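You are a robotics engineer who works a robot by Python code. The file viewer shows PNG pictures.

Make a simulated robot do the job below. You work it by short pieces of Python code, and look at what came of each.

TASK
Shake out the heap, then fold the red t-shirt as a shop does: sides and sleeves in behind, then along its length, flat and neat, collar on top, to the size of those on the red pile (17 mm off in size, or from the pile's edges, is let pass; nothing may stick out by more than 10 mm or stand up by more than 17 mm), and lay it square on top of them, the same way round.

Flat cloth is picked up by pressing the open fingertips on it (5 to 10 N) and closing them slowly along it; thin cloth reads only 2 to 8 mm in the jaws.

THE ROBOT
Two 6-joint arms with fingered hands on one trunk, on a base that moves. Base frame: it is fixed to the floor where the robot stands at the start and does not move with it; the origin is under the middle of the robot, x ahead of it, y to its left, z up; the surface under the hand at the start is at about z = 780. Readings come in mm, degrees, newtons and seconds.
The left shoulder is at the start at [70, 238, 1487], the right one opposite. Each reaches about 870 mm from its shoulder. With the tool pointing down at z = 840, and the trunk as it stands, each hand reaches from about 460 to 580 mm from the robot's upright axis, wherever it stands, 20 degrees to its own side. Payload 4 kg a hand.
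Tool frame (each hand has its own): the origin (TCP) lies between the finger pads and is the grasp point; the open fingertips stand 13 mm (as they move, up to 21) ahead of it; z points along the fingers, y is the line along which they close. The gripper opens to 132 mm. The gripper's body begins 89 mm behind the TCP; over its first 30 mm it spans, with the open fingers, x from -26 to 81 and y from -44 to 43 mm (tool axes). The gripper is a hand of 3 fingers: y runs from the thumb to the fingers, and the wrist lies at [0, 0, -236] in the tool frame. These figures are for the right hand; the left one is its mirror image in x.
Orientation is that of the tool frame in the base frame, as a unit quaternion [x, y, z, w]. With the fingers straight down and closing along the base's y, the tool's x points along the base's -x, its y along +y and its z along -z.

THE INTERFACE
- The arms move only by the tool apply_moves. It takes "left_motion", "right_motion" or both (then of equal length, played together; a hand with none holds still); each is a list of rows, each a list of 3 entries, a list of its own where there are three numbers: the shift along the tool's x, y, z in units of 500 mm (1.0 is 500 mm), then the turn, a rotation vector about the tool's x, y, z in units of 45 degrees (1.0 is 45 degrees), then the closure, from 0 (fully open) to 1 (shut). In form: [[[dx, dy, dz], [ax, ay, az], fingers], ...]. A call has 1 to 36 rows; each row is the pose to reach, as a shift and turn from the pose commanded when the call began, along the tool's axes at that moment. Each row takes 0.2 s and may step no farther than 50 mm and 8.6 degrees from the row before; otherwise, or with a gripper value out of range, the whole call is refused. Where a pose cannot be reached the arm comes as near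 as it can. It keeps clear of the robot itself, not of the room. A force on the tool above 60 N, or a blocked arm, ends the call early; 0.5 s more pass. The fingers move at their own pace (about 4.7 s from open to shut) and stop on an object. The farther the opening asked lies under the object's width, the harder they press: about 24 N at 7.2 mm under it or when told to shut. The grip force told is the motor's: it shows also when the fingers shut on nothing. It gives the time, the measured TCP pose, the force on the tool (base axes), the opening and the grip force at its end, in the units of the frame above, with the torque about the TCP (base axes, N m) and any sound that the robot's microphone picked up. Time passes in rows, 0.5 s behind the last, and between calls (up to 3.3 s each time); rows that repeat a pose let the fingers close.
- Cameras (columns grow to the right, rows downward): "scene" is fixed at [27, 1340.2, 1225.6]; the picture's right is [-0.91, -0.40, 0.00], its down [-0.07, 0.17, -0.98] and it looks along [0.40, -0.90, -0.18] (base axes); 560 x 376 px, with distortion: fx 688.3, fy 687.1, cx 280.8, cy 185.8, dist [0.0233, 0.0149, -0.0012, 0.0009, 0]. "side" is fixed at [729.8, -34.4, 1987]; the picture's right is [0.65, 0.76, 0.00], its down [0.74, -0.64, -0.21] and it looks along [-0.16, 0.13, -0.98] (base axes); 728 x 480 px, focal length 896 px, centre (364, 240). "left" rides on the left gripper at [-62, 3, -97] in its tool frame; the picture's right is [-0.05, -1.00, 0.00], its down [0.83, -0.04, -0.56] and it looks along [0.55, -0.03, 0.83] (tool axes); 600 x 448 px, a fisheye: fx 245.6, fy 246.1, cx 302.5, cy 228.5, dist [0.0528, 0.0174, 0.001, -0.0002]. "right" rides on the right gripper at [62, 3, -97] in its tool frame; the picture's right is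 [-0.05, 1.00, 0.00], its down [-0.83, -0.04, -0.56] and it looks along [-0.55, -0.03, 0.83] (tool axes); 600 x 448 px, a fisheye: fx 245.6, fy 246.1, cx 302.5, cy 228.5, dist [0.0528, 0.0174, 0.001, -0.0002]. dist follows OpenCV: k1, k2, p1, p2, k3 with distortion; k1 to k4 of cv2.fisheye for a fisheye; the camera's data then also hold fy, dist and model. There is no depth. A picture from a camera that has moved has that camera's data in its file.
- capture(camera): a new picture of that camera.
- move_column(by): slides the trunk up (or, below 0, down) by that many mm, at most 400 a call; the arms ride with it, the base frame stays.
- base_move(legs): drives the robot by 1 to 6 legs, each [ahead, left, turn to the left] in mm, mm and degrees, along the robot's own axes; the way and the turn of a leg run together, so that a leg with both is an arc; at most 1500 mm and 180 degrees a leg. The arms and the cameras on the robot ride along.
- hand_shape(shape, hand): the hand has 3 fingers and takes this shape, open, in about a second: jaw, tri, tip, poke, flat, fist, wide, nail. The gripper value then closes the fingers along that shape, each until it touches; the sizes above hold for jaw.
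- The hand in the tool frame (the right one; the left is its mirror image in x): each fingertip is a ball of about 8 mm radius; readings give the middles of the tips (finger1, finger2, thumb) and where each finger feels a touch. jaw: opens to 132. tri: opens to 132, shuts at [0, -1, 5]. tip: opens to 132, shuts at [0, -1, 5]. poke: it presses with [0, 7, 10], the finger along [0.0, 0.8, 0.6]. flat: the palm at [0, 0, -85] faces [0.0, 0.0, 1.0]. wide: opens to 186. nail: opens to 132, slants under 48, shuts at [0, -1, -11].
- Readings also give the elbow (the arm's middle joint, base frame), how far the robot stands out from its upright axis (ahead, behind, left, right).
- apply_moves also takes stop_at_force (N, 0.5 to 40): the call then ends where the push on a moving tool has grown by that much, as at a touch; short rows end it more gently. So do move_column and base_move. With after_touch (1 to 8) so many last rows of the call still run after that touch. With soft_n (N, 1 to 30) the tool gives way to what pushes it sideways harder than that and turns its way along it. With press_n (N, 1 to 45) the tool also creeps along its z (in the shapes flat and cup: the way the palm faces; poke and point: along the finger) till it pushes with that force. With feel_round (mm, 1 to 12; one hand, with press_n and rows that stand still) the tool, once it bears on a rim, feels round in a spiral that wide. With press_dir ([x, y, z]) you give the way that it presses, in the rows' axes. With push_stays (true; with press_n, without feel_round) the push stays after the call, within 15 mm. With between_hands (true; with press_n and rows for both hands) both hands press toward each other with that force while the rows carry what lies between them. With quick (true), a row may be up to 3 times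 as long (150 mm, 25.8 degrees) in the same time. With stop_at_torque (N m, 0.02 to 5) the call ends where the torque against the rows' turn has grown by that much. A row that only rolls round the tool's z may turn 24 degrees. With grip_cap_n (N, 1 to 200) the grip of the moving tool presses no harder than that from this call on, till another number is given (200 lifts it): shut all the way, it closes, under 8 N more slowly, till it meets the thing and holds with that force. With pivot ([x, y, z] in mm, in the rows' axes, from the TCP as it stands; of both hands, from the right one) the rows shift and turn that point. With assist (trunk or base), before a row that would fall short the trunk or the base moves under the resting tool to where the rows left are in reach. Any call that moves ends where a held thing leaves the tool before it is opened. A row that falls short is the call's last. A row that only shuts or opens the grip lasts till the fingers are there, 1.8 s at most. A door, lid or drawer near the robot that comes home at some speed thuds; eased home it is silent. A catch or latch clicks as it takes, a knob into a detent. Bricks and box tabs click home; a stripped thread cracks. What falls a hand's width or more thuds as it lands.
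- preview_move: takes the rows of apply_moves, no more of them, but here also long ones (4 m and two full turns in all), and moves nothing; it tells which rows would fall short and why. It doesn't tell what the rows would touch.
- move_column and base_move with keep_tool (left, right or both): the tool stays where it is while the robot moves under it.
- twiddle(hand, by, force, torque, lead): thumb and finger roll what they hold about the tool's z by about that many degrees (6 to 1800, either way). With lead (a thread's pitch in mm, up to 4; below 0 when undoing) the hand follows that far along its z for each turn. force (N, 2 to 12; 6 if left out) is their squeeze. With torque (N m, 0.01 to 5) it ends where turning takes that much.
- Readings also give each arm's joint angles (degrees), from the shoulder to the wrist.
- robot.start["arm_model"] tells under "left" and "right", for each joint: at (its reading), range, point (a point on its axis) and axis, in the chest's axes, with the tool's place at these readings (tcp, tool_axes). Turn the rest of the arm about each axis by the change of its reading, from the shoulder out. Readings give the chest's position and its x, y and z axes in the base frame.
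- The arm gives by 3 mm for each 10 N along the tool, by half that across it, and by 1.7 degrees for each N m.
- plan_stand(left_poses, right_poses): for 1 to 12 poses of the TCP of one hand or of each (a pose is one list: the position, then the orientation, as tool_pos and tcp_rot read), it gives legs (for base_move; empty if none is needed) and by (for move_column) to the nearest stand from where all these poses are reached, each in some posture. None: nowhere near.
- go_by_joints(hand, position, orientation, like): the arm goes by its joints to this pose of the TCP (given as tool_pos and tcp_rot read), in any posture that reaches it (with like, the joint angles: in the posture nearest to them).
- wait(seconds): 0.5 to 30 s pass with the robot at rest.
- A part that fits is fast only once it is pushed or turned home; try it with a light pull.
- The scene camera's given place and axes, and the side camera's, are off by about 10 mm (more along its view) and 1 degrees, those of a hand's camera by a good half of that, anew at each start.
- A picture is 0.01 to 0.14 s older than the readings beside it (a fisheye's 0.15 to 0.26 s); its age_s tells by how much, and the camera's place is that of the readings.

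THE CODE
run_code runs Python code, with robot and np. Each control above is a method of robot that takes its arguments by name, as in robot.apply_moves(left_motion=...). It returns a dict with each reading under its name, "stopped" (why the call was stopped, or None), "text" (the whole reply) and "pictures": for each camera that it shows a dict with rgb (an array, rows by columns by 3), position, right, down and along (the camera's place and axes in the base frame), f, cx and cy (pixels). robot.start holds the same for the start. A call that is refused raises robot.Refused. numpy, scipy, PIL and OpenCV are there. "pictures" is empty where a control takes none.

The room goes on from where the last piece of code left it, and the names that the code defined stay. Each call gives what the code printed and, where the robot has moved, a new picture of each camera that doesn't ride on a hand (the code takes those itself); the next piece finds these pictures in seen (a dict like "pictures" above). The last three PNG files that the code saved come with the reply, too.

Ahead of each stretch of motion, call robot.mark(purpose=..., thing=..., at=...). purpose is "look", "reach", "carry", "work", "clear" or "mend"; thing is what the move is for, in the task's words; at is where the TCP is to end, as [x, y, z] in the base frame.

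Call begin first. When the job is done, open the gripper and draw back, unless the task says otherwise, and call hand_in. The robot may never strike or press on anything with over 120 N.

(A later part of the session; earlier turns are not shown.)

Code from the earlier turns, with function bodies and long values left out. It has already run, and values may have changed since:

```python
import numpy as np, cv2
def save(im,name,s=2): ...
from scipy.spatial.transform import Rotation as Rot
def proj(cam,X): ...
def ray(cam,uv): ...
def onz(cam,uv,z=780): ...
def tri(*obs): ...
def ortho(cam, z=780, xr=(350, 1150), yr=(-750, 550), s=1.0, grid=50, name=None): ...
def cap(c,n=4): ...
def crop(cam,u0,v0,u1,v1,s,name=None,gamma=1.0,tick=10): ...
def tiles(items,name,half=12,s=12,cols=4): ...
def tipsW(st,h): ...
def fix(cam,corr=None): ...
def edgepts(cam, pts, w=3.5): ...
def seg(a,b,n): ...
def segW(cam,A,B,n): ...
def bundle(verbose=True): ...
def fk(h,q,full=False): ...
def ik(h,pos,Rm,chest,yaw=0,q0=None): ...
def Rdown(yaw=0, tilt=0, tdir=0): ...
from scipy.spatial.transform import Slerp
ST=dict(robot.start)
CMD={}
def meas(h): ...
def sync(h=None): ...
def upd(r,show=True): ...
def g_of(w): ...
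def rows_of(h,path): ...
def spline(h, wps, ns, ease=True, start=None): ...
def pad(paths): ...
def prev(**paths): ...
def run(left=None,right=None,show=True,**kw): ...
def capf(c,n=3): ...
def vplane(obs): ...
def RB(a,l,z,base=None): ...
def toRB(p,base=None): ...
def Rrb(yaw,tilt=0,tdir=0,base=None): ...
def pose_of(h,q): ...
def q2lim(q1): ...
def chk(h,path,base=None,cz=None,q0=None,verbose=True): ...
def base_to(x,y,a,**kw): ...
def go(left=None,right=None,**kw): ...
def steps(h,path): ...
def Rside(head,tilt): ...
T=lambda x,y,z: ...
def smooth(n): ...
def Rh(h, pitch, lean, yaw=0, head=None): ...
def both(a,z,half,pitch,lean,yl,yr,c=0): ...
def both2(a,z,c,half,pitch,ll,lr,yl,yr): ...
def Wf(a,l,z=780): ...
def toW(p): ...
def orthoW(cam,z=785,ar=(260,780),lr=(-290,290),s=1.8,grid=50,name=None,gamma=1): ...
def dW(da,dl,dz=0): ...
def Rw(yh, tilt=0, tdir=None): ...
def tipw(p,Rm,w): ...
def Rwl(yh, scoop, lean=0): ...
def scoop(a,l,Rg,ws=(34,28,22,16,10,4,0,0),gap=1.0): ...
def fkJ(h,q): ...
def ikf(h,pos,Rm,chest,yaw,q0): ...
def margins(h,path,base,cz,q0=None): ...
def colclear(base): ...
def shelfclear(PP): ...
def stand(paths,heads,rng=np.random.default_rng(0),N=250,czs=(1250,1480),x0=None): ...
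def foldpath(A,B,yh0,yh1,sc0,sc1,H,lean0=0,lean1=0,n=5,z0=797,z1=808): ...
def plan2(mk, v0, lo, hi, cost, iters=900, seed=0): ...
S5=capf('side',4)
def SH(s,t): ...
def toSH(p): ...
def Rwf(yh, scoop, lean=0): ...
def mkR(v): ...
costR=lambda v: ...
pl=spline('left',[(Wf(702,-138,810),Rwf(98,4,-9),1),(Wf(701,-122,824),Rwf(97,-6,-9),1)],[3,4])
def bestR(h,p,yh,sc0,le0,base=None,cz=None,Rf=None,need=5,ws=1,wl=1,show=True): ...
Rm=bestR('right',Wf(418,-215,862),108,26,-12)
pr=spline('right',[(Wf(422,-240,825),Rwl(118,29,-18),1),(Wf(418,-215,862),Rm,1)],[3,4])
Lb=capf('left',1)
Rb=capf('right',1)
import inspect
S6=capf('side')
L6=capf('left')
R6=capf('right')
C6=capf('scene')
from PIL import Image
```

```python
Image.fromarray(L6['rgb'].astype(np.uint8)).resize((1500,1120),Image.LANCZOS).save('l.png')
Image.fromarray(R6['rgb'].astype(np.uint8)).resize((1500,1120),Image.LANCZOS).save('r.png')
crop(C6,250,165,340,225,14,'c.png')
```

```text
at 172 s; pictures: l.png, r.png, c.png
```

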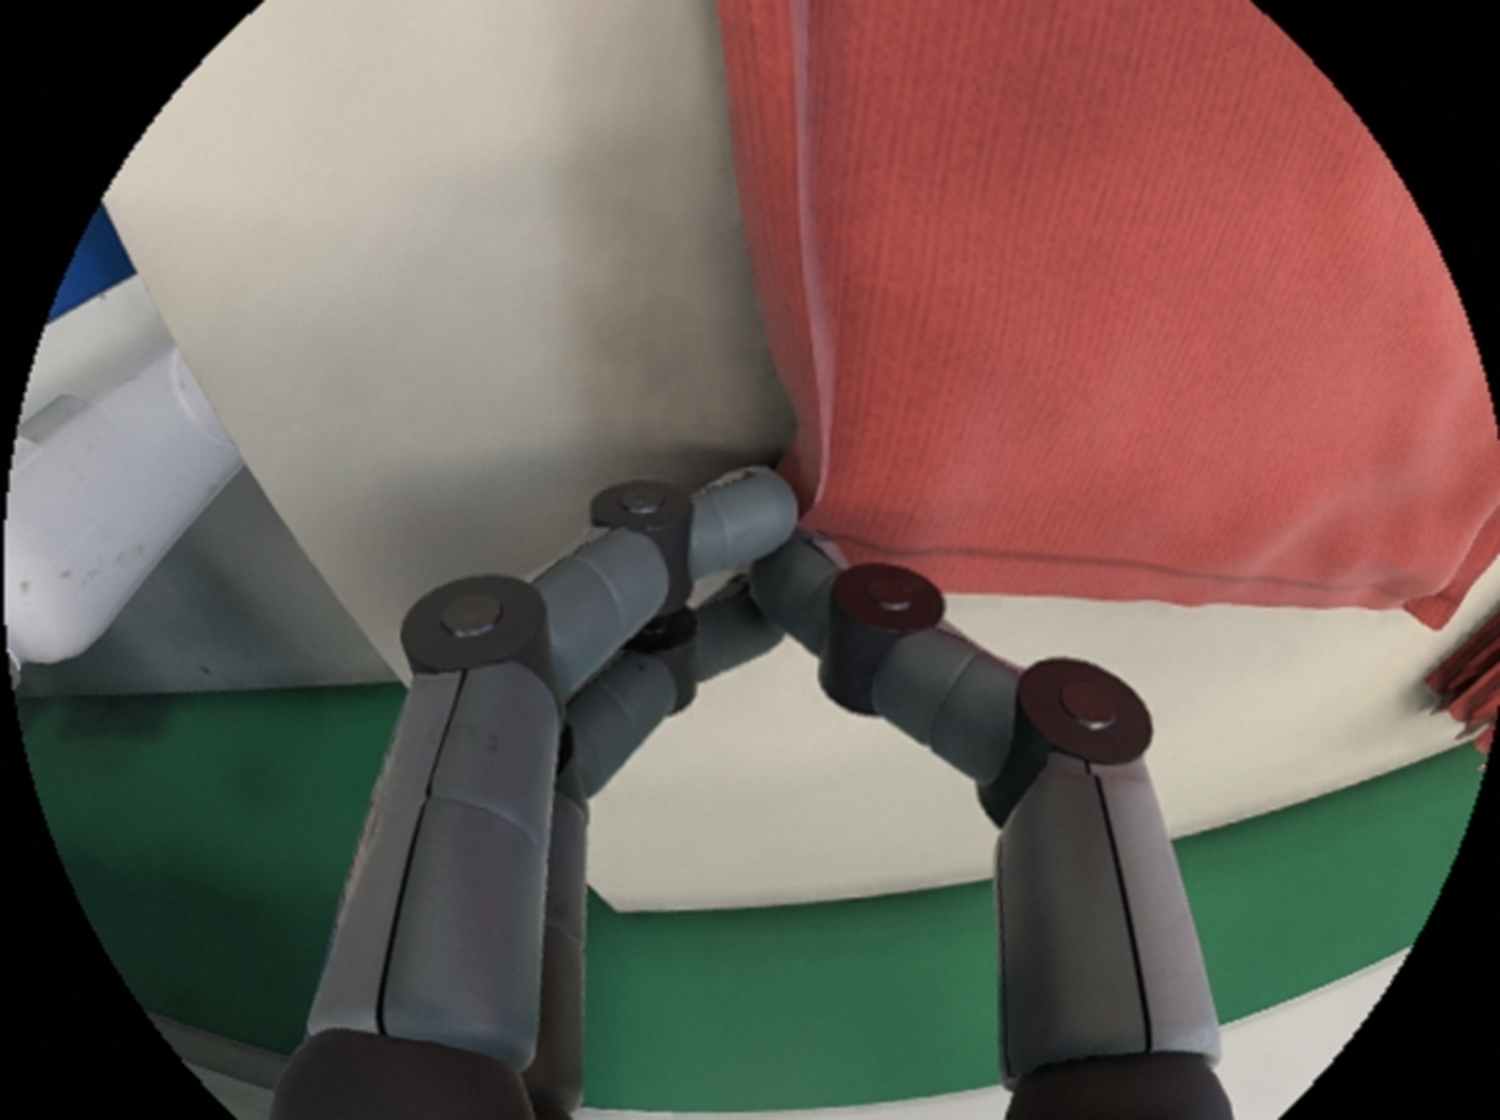

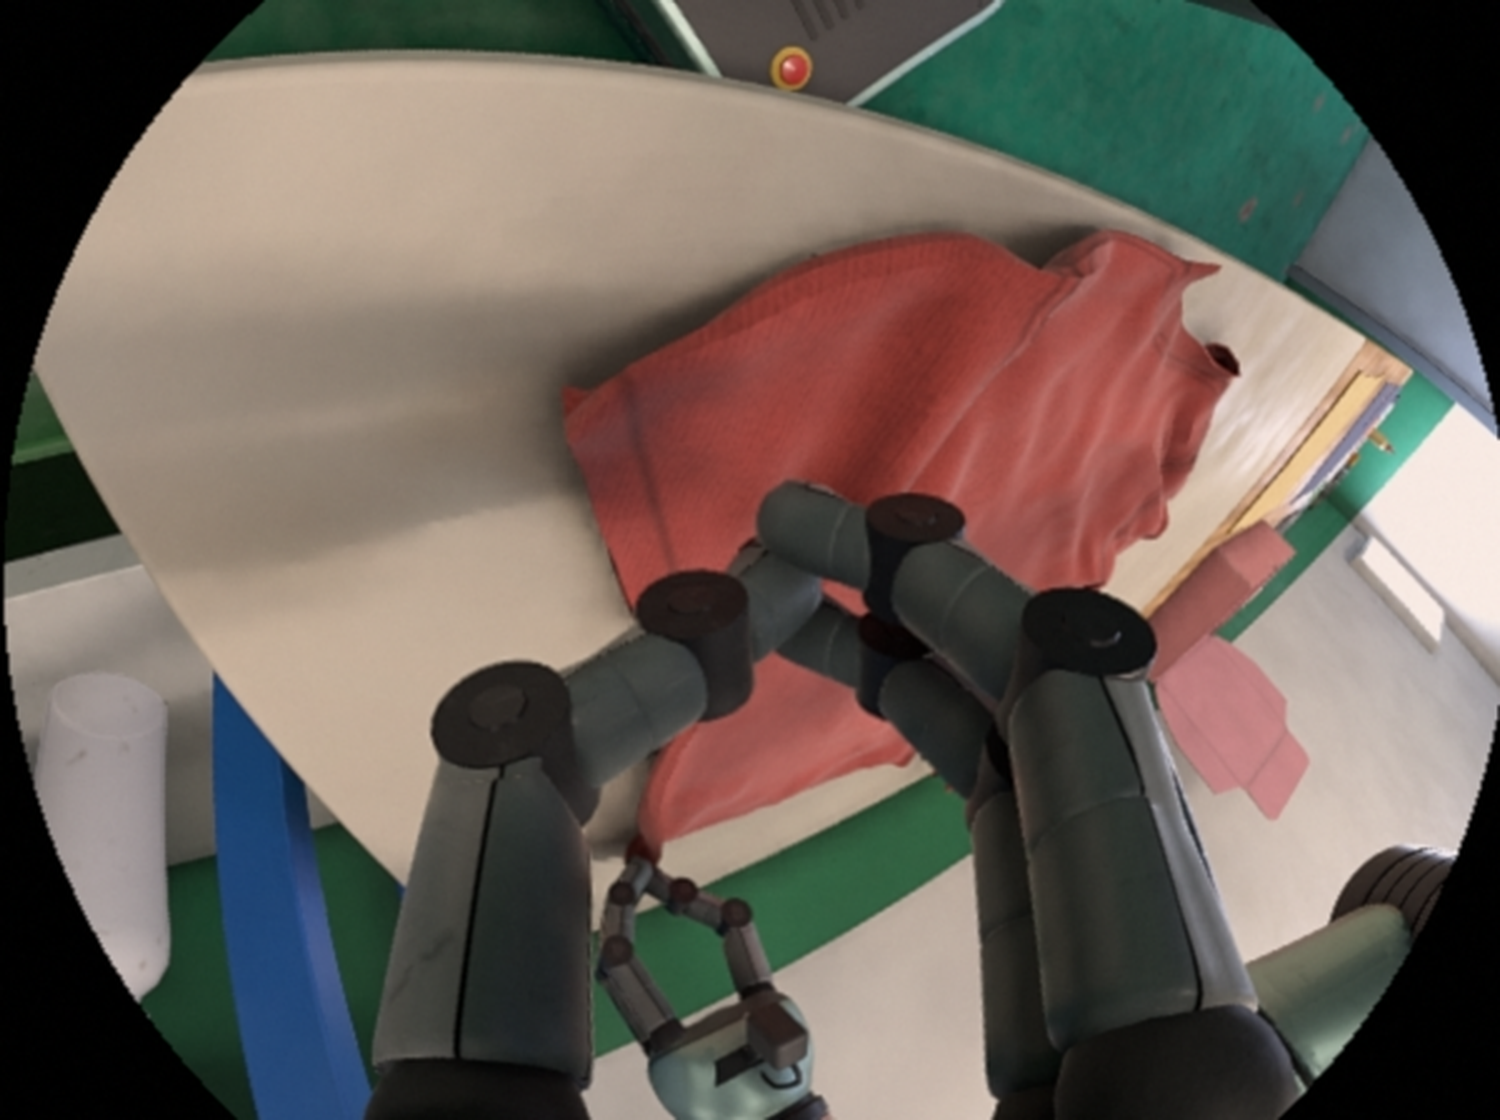

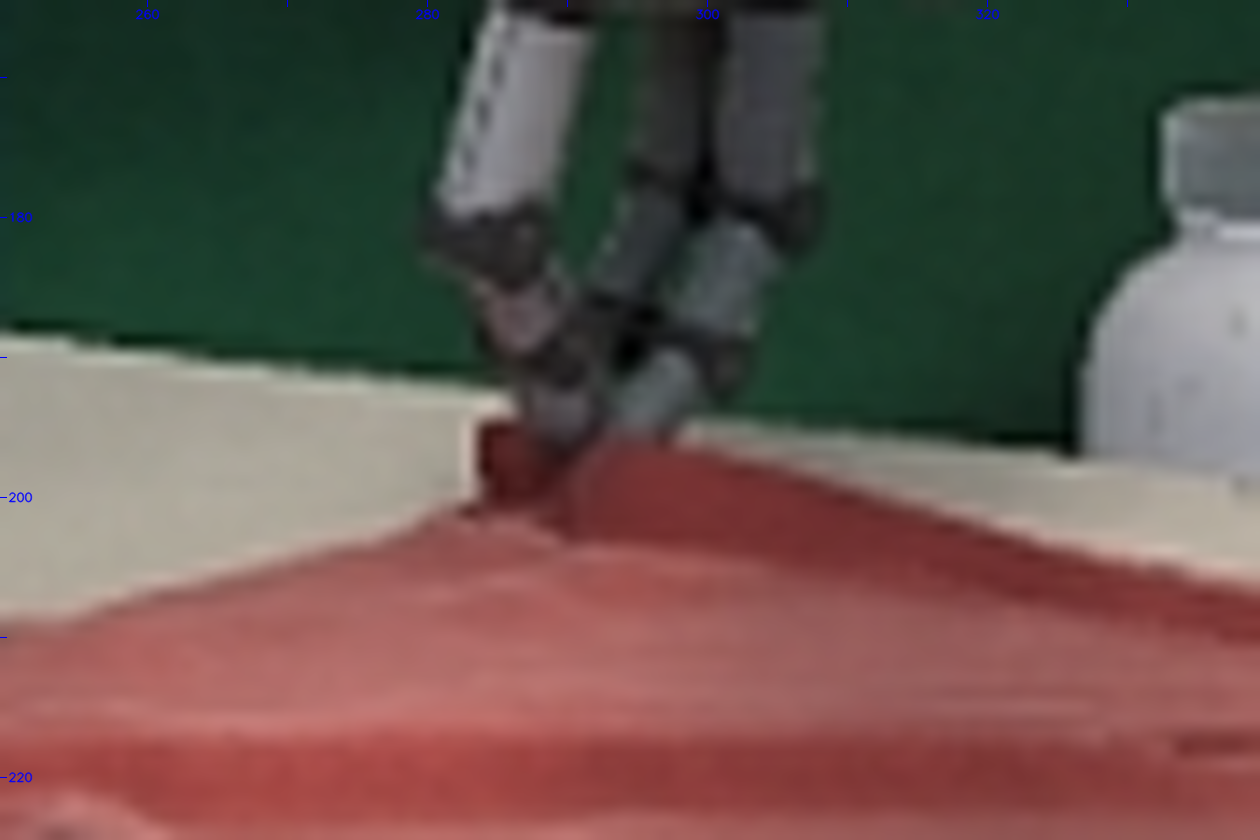

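```python
crop(L6,270,150,380,260,10,'l.png',gamma=0.7)
crop(R6,225,300,315,390,12,'r.png',gamma=0.7)
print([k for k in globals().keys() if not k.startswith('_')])
print(ST.get('left_touch'),ST.get('right_touch'))
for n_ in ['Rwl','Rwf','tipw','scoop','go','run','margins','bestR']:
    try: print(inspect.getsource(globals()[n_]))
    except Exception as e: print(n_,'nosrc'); 
```

```text
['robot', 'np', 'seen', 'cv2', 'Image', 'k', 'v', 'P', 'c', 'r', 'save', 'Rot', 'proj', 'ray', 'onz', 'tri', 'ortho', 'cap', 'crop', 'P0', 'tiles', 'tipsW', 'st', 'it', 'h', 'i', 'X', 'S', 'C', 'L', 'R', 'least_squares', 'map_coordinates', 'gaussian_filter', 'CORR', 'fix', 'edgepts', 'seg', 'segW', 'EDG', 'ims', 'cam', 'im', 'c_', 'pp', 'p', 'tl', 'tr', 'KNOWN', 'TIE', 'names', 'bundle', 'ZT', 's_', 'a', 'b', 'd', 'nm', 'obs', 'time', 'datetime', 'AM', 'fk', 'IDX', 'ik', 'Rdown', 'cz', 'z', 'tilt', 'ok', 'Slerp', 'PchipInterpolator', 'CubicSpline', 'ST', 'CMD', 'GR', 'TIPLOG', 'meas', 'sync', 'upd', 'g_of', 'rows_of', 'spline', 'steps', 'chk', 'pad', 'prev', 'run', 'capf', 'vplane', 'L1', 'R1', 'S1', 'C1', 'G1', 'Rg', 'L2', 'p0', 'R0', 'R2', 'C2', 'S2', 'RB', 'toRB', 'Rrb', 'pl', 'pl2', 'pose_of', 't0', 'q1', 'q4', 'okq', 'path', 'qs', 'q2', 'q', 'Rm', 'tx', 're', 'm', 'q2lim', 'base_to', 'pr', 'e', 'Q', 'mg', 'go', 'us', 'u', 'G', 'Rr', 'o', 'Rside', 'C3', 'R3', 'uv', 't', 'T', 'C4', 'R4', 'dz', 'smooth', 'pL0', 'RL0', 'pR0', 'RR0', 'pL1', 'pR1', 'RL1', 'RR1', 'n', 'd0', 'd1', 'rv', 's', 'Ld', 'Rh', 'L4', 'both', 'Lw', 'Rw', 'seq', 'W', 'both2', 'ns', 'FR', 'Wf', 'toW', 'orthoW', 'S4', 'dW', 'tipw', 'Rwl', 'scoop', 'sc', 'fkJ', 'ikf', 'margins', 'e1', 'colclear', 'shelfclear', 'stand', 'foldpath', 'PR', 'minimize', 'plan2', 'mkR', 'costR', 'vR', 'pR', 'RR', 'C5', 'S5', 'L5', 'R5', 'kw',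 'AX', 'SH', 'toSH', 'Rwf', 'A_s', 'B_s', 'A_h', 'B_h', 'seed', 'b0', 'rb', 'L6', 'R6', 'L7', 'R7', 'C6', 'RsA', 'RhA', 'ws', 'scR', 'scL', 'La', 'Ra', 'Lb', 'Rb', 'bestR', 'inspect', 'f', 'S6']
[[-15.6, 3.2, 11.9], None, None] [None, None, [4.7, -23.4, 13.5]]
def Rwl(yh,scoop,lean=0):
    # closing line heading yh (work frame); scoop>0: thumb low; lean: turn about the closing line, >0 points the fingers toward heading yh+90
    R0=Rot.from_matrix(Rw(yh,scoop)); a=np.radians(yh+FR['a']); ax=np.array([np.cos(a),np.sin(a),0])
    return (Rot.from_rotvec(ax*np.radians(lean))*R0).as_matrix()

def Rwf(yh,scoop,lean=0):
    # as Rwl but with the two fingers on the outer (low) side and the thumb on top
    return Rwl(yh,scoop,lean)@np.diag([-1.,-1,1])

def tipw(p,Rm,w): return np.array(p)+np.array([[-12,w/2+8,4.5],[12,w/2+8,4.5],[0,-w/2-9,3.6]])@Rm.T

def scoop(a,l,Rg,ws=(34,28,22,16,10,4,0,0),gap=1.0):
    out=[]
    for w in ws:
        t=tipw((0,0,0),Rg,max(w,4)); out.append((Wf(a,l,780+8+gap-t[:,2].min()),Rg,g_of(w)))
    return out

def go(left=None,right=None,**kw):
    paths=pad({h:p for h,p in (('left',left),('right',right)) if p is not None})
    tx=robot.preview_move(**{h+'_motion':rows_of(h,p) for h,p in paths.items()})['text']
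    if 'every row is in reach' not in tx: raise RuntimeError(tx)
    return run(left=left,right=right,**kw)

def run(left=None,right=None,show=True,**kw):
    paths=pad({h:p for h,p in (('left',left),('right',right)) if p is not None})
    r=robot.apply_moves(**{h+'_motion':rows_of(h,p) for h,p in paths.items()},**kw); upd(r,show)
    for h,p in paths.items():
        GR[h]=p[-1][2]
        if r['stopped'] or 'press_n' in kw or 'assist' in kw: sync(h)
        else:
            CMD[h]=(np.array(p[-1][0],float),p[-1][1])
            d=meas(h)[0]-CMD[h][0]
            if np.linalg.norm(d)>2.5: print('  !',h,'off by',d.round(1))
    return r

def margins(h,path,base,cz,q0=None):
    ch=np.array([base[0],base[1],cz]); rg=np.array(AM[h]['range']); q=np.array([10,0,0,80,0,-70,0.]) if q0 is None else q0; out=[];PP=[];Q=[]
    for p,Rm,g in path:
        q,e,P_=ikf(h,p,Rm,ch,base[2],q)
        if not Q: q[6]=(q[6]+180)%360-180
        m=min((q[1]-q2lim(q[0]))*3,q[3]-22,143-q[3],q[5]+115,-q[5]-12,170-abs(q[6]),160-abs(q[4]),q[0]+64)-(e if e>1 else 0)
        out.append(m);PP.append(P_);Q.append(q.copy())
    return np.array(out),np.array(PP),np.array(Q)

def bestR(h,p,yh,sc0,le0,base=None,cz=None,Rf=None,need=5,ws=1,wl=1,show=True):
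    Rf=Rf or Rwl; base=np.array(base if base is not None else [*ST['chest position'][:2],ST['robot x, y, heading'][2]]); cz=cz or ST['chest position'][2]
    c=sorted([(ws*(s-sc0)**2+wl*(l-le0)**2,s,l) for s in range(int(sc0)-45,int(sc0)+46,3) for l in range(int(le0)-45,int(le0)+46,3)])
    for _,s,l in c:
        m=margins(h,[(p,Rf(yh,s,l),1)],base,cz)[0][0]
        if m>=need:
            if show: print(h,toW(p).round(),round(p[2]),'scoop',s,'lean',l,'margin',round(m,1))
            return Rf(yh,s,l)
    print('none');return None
at 172 s; pictures: l.png, r.png
```

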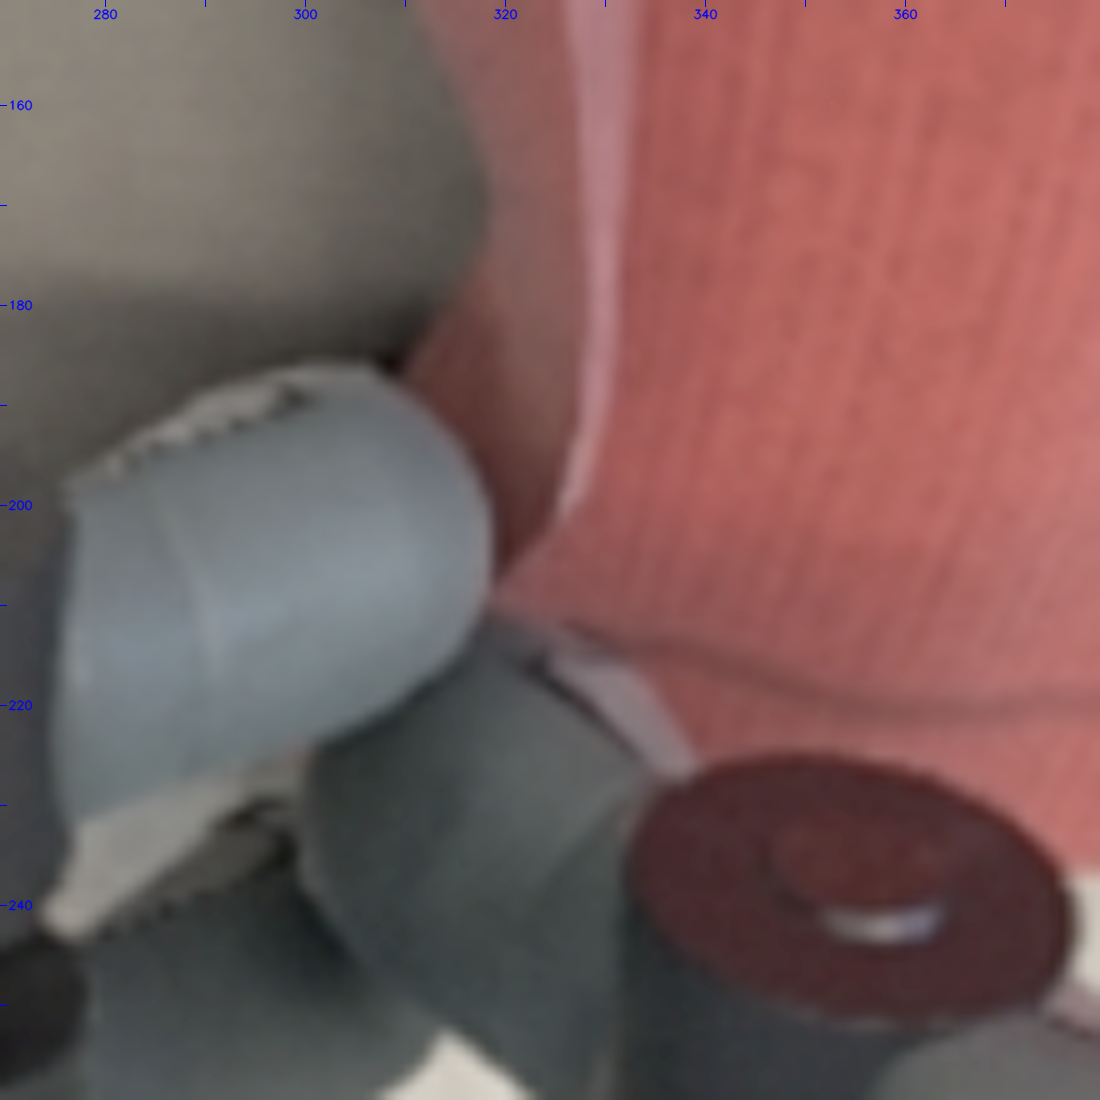

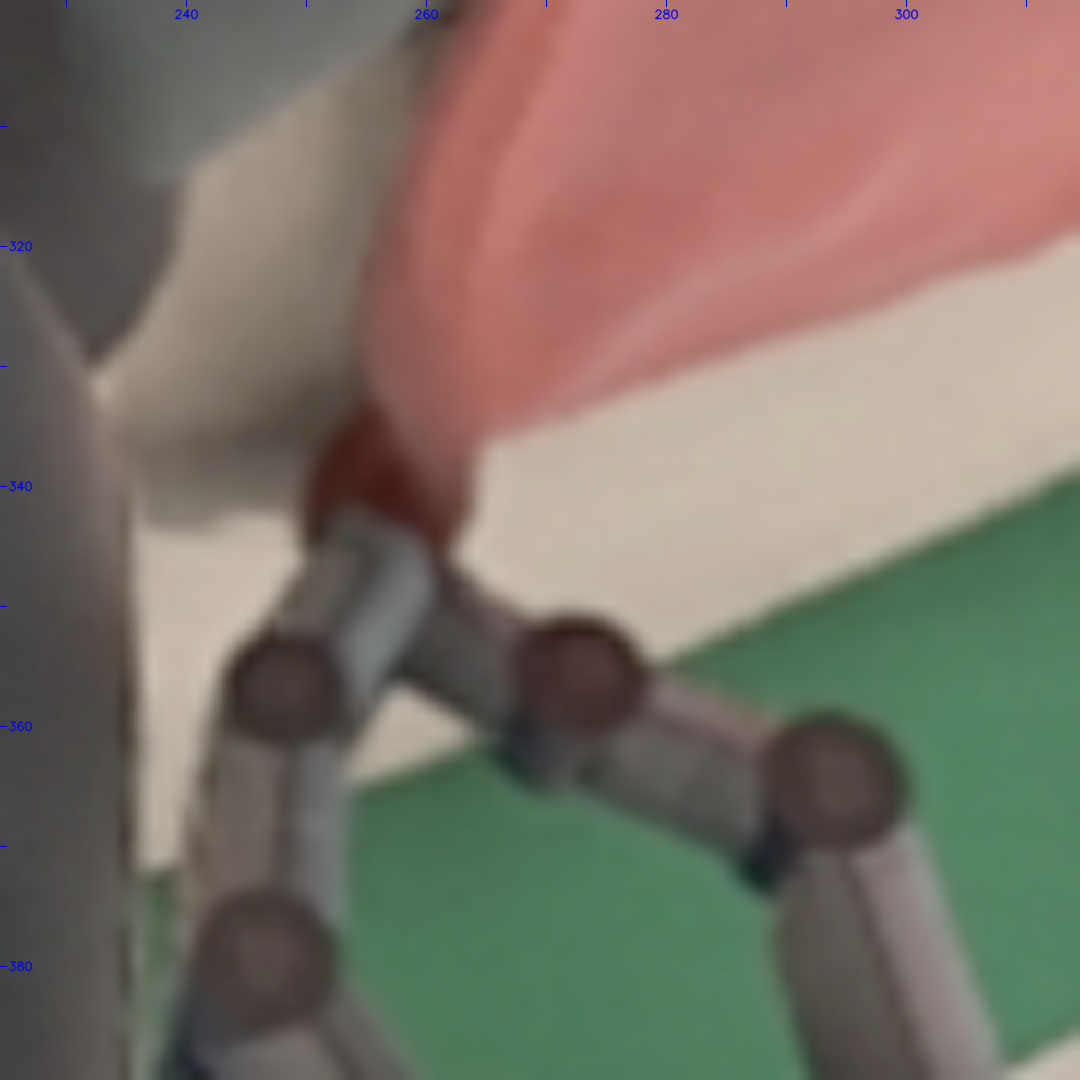

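```python
orthoW(R6,z=788,ar=(300,560),lr=(-320,-100),s=4,grid=20,name='o.png')
for uv in [(226,156),(227,175),(250,240),(252,148),(380,93),(416,107)]:
    print(uv,toW(onz(R6,*uv,788)).round() if False else '', end=' ')
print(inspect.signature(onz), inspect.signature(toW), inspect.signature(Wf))
base=np.array([*ST['chest position'][:2],ST['robot x, y, heading'][2]]); cz=ST['chest position'][2]
for yh in (122,135,145,155,165):
    for sc in (0,5,10,15,20):
        best=None
        for le in range(0,-46,-2):
            m=margins('right',[(Wf(425,-232,796),Rwl(yh,sc,le),1)],base,cz)[0][0]
            if m>=4: best=le;break
        print(yh,sc,best,end=' | ')
    print()
```

```text
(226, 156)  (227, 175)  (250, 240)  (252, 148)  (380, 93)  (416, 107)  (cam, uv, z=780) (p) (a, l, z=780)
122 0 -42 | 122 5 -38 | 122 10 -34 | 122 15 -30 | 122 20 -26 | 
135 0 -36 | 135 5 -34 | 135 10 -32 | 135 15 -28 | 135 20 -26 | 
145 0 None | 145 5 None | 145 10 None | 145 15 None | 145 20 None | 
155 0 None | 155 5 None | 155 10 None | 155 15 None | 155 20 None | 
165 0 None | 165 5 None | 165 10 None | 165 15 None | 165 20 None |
at 172 s; pictures: o.png
```

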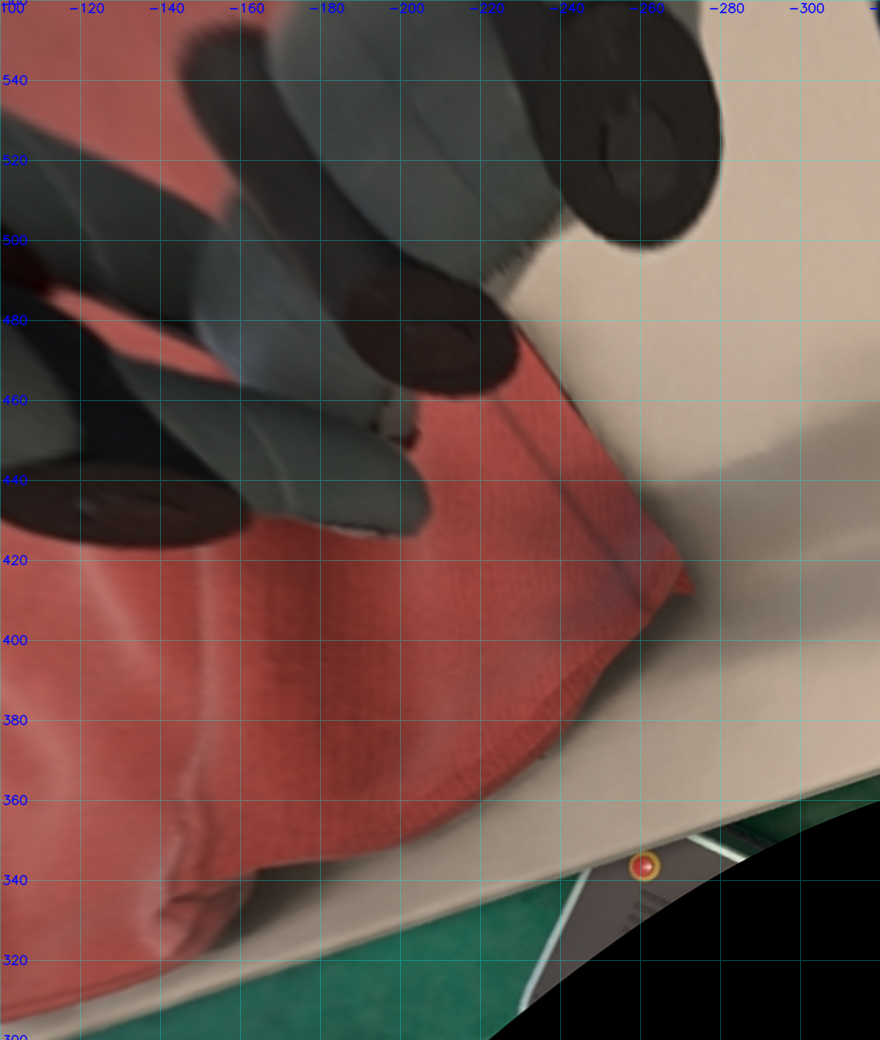

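```python
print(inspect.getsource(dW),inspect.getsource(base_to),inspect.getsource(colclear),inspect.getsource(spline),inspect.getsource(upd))
print(toW(meas('left')[0]),toW(meas('right')[0]),toW(np.array([base[0],base[1],0])))
def bshift(da,dl,dh=0,b=None):
    b=base if b is None else b
    d=Wf(da,dl,0)-Wf(0,0,0); return np.array([b[0]+d[0],b[1]+d[1],b[2]+dh])
for da,dl in ((0,100),(0,130),(0,160),(-20,130),(-20,160),(0,204)):
    b=bshift(da,dl); print('shift',da,dl,b.round(),'col',np.round(colclear(b)))
    bestR('right',Wf(425,-232,796),122,0,0,b,cz)
    bestR('left',Wf(700,-112,830),97,0,-9,b,cz,Rf=Rwf)
a=orthoW(S5,z=788,ar=(270,480),lr=(-260,230),s=3,grid=20,name='a.png'); a=orthoW(S6,z=788,ar=(270,480),lr=(-260,230),s=3,grid=20,name='b.png')
```

```text
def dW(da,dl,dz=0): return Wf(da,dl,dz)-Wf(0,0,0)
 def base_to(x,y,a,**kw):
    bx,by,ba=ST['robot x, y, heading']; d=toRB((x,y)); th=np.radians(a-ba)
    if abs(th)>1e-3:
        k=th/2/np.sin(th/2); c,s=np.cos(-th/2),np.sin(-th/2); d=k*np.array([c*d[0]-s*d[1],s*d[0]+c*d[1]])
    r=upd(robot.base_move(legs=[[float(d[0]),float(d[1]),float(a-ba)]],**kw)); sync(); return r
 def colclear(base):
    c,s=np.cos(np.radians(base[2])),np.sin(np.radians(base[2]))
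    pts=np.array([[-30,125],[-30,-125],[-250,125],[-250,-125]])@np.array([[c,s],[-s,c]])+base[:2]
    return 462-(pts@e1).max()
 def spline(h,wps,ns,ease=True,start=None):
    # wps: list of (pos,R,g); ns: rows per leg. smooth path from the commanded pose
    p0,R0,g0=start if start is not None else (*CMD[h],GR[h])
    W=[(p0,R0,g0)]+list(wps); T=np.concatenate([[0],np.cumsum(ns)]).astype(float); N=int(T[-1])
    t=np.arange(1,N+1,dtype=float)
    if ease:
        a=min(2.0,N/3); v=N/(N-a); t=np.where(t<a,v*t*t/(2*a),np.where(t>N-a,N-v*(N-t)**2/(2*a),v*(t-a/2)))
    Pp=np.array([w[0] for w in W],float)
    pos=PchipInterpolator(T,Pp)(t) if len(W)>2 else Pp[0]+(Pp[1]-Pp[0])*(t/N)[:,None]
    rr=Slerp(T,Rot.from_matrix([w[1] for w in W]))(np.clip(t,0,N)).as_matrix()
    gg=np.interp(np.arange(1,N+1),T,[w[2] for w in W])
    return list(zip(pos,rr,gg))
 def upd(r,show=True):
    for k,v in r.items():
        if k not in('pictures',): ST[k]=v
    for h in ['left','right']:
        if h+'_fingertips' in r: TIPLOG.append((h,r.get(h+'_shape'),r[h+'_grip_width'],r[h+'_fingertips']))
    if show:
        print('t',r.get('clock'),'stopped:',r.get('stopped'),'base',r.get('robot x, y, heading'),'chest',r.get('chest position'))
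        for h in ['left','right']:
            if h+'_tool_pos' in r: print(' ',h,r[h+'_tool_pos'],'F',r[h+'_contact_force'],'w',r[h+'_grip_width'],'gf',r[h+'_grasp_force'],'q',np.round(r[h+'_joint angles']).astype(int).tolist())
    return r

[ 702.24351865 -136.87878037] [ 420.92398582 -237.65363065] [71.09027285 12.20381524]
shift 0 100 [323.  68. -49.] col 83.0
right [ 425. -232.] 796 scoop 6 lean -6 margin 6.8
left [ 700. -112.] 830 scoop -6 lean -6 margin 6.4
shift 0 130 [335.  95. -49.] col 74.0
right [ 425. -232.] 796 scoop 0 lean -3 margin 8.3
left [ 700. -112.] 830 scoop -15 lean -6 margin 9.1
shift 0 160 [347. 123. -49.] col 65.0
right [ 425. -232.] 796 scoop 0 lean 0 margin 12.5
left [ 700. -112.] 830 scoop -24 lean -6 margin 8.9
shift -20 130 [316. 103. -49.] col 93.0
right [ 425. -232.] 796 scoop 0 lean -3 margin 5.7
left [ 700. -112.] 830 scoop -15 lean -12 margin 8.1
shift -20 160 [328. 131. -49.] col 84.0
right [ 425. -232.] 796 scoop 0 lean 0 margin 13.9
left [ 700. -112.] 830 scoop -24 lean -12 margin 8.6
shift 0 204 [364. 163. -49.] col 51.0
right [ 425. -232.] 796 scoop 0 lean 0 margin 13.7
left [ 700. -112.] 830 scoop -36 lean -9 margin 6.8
at 172 s; pictures: a.png, b.png
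```

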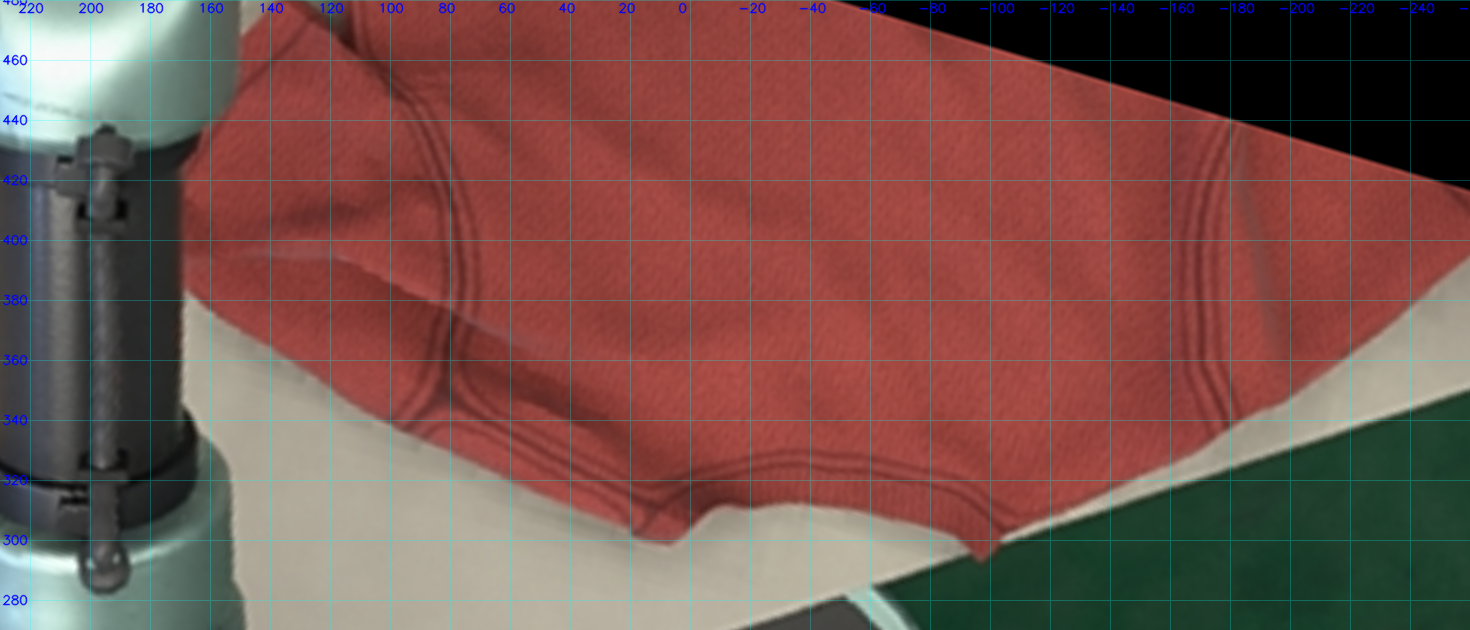

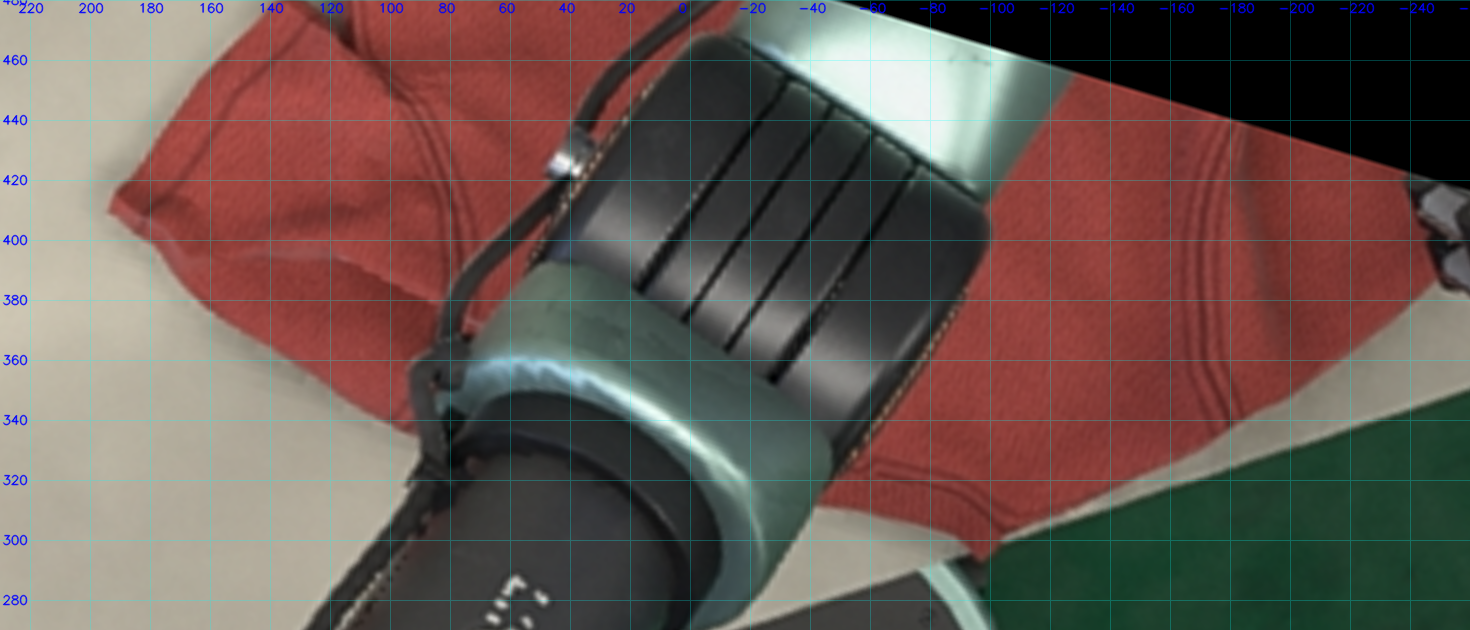

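```python
robot.mark(purpose='mend',thing='right sleeve of the red t-shirt',at=Wf(425,-236,796).round().tolist())
pl=spline('left',[(Wf(701,-122,826),Rwf(97,-14,-7),1)],[5])
pr=spline('right',[(Wf(423,-238,832),Rwl(122,22,-20),g_of(36))],[5])
print(prev(left=pl,right=pr))
r=go(left=pl,right=pr)
L7=capf('left',2); R7=capf('right',2)
Image.fromarray(np.hstack([L7['rgb'],R7['rgb']]).astype(np.uint8)).resize((1800,672),Image.LANCZOS).save('hands.png')
```

```text
left 5 max step (6.3, 5.0)
right 5 max step (0.9, 2.2)
every row is in reach
left fingertips at the last pose, as now bent (base frame): [[793.0, -402.0, 822.0], [816.0, -408.0, 825.0], [807.0, -396.0, 824.0]]
right fingertips at the last pose, as now bent (base frame): [[492.0, -390.0, 827.0], [514.0, -387.0, 835.0], [504.0, -395.0, 832.0]]
None
t 173.2 stopped: None base [283.4, -20.8, -49.0] chest [282.5, -23.5, 1293.7]
  left [805.6, -399.1, 826.2] F [-0.7, 0.6, -0.4] w 0.0 gf 23.9 q [30, -7, 0, 69, 2, -85, -56]
  right [504.6, -394.5, 832.0] F [-0.5, 1.0, 0.2] w 36.7 gf 0.1 q [9, -9, 0, 97, 21, -112, -143]
at 173 s; pictures: scene, side, hands.png
```

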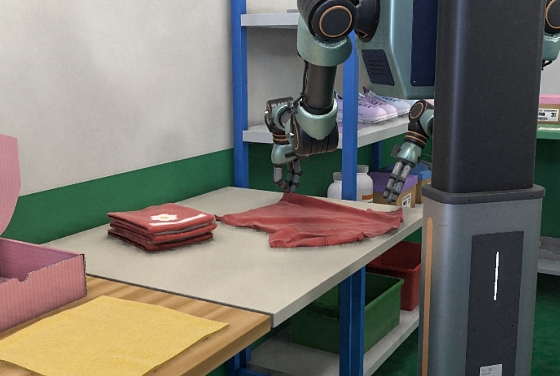

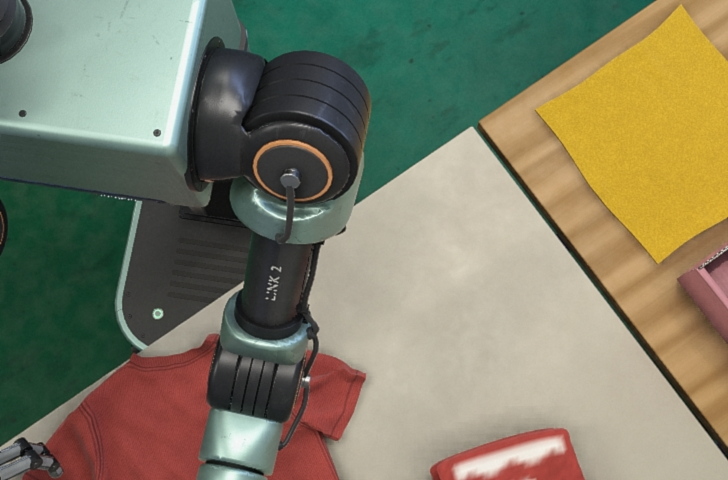

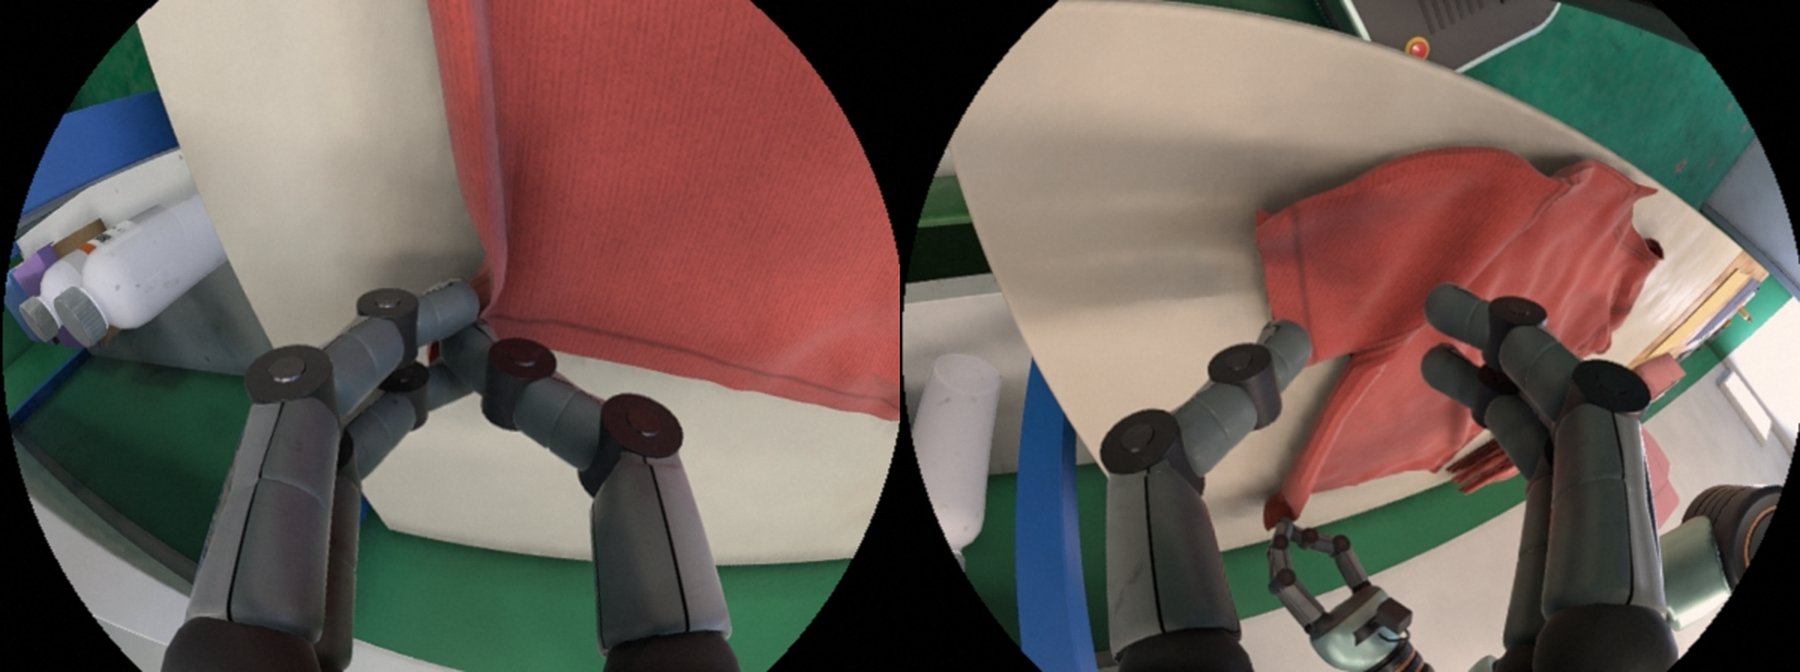

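```python
for dl in (40,80,110,120,130):
    b=bshift(0,dl)
    print(dl,[margins(h,[(*CMD[h],1)],b,cz)[0].round(1) for h in ('left','right')], margins('right',[(Wf(425,-236,796),Rwl(122,0,-4),1)],b,cz)[0].round(1))
b=bshift(0,120)
if margins('left',[(*CMD['left'],1)],b,cz)[0][0]>2:
    r=base_to(b[0],b[1],b[2],keep_tool='both')
    print(toW(meas('left')[0]),toW(meas('right')[0]))
```

```text
40 [array([12.3]), array([4.])] [-36.]
80 [array([8.1]), array([4.9])] [-13.8]
110 [array([7.7]), array([5.7])] [1.9]
120 [array([8.2]), array([6.])] [6.9]
130 [array([0.4]), array([6.3])] [11.8]
t 176.2 stopped: None base [329.5, 83.0, -49.2] chest [329.0, 82.2, 1293.7]
  left [804.4, -401.2, 825.6] F [-0.3, 0.5, -0.1] w 0.0 gf 24.2 q [48, -16, 0, 36, -5, -70, -47]
  right [502.7, -394.8, 831.9] F [-0.4, 1.0, -0.1] w 36.7 gf 0.0 q [17, 8, 0, 85, 38, -109, -144]
[ 700.66967122 -123.59070285] [ 421.84180104 -238.99810647]
at 176 s; pictures: scene, side
```

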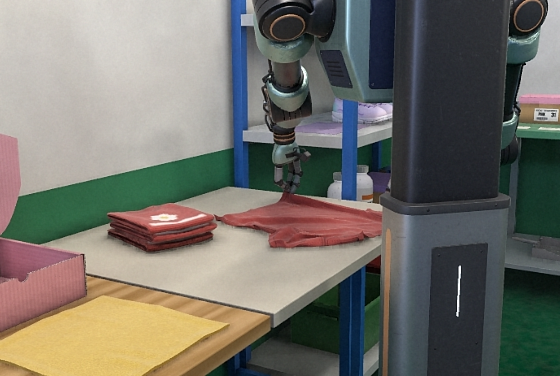

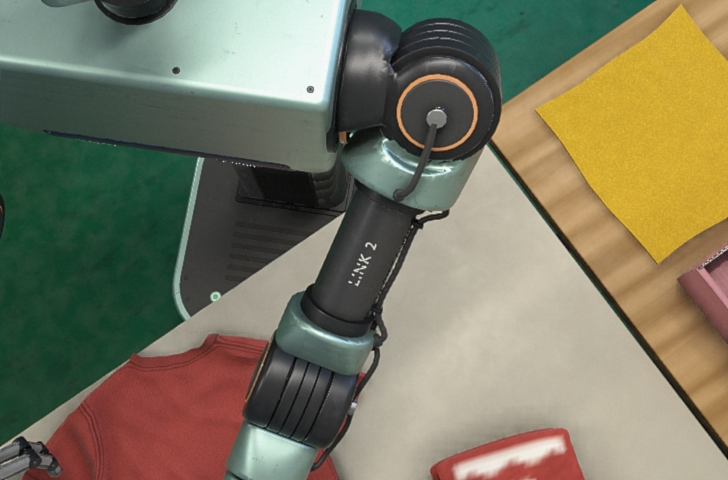

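```python
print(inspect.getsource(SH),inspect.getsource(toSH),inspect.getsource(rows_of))
base=np.array([*ST['chest position'][:2],ST['robot x, y, heading'][2]]); cz=ST['chest position'][2]
Rg=bestR('right',Wf(416,-233,795),98,0,0,base,cz,need=3)
Rg2=bestR('right',Wf(415,-220,795),98,0,0,base,cz,need=3)
for yh in (98,110,122):
    print(yh,[ (sc,le,margins('right',[(Wf(416,-233,795),Rwl(yh,sc,le),1),(Wf(415,-220,795),Rwl(yh,sc,le),1)],base,cz)[0].round().tolist()) for sc,le in ((0,0),(0,-6),(3,-6),(5,-6),(3,-9))])
```

```text
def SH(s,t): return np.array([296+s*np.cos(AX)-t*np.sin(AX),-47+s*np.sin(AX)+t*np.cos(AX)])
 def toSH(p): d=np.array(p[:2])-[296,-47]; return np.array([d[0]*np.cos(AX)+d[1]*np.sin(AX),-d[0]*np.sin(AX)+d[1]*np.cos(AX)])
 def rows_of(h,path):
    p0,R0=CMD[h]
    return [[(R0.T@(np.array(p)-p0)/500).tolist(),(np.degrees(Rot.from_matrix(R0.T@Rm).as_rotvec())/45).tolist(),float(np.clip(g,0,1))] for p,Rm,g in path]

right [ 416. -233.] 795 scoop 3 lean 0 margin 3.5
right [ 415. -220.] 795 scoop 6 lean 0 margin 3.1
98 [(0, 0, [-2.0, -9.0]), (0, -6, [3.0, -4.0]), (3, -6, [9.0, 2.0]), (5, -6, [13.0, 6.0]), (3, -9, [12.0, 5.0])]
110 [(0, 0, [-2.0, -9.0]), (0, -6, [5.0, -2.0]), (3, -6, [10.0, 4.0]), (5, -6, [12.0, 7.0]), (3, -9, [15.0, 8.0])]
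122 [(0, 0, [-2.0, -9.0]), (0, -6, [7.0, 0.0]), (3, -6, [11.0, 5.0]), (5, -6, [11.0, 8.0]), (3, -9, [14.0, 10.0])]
at 176 s; pictures: none, as the robot has not moved
```

```python
Ra_=Rwl(100,3,-3); Rb_=Rwl(100,6,-3)
pr=spline('right',[(Wf(417,-235,815),Rwl(108,9,-9),g_of(36)),(Wf(416,-234,797),Ra_,g_of(36))],[4,4])
r=go(right=pr)
R7=capf('right',1)
p0=CMD['right'][0].copy()
path=[(p0,Ra_,g_of(36))]*3
ws=np.linspace(36,0,10)[1:]
sl=Slerp([0,1],Rot.from_matrix([Ra_,Rb_]))
for i,w in enumerate(ws):
    f=(i+1)/len(ws); path.append((p0+dW(-2,12)*f,sl(f).as_matrix(),g_of(w) if w>0.1 else 1.0))
path+= [path[-1]]*2
r=go(right=path,press_n=6)
print(r['text'])
R8=capf('right',2)
Image.fromarray(np.hstack([R7['rgb'],R8['rgb']]).astype(np.uint8)).resize((1800,672),Image.LANCZOS).save('hands.png')
```

```text
t 178.3 stopped: None base [329.4, 82.9, -49.2] chest [329.3, 82.9, 1293.8]
  left [804.6, -400.7, 825.6] F [-0.3, 0.5, -0.1] w 0.0 gf 23.8 q [48, -16, 0, 36, -5, -70, -47]
  right [499.7, -387.5, 797.1] F [0.0, 0.3, 0.9] w 37.0 gf 0.0 q [9, -7, 0, 95, -3, -103, -125]
t 181.4 stopped: None base [329.4, 82.9, -49.2] chest [329.0, 83.5, 1293.8]
  left [804.6, -400.3, 825.9] F [-0.4, 0.6, -0.5] w 0.0 gf 23.8 q [48, -16, 0, 36, -5, -70, -47]
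  right [503.5, -376.1, 793.0] F [-0.2, -0.5, 6.4] w 7.2 gf 24.2 q [9, -7, 0, 94, -1, -104, -124]
clock: 181.4
left_tool_pos: [804.6, -400.3, 825.9]
left_tcp_rot: [0.979, -0.153, 0.043, 0.13]
left_contact_force: [-0.4, 0.6, -0.5]
left_mean force: [-0.35, 0.52, -0.3]
left_torque: [-0.11, -0.05, 0.0]
left_grip_width: 0.0
left_grasp_force: 23.8
left_shape: jaw
left_fingertips: [[-11.8, 4.4, 5.1], [12.6, -0.3, 2.8], [0.4, -0.3, -0.2]]
left_joint angles: [48.3, -15.8, 0.0, 35.6, -5.2, -70.1, -47.0]
left_elbow: [651.0, -58.0, 1112.0]
right_tool_pos: [503.5, -376.1, 793.0]
right_tcp_rot: [0.12, 0.991, 0.044, 0.033]
right_contact_force: [-0.2, -0.5, 6.4]
right_mean force: [-0.48, -0.68, 6.34]
right_torque: [-0.05, 0.0, 0.01]
right_grip_width: 7.2
right_grasp_force: 24.2
right_shape: jaw
right_fingertips: [[12.2, 6.9, 2.6], [-11.7, 6.1, 3.6], [-0.6, -5.9, 0.1]]
right_joint angles: [9.3, -7.4, 0.0, 94.1, -1.1, -103.8, -124.4]
right_elbow: [278.0, -157.0, 985.0]
right joints allow a turn about the tool's z of: [290.0, -40.0]
trunk travel left (down, up): [-740.0, 200.0]
robot x, y, heading: [329.4, 82.9, -49.2]
stands out: [710.0, 260.0, 300.0, 300.0]
chest position: [329.0, 83.5, 1293.8]
chest axes: [[0.6553, -0.7554, -0.0022], [0.7554, 0.6553, 0.0002], [0.0013, -0.0018, 1.0]]
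at 181 s; pictures: scene, side, hands.png
```

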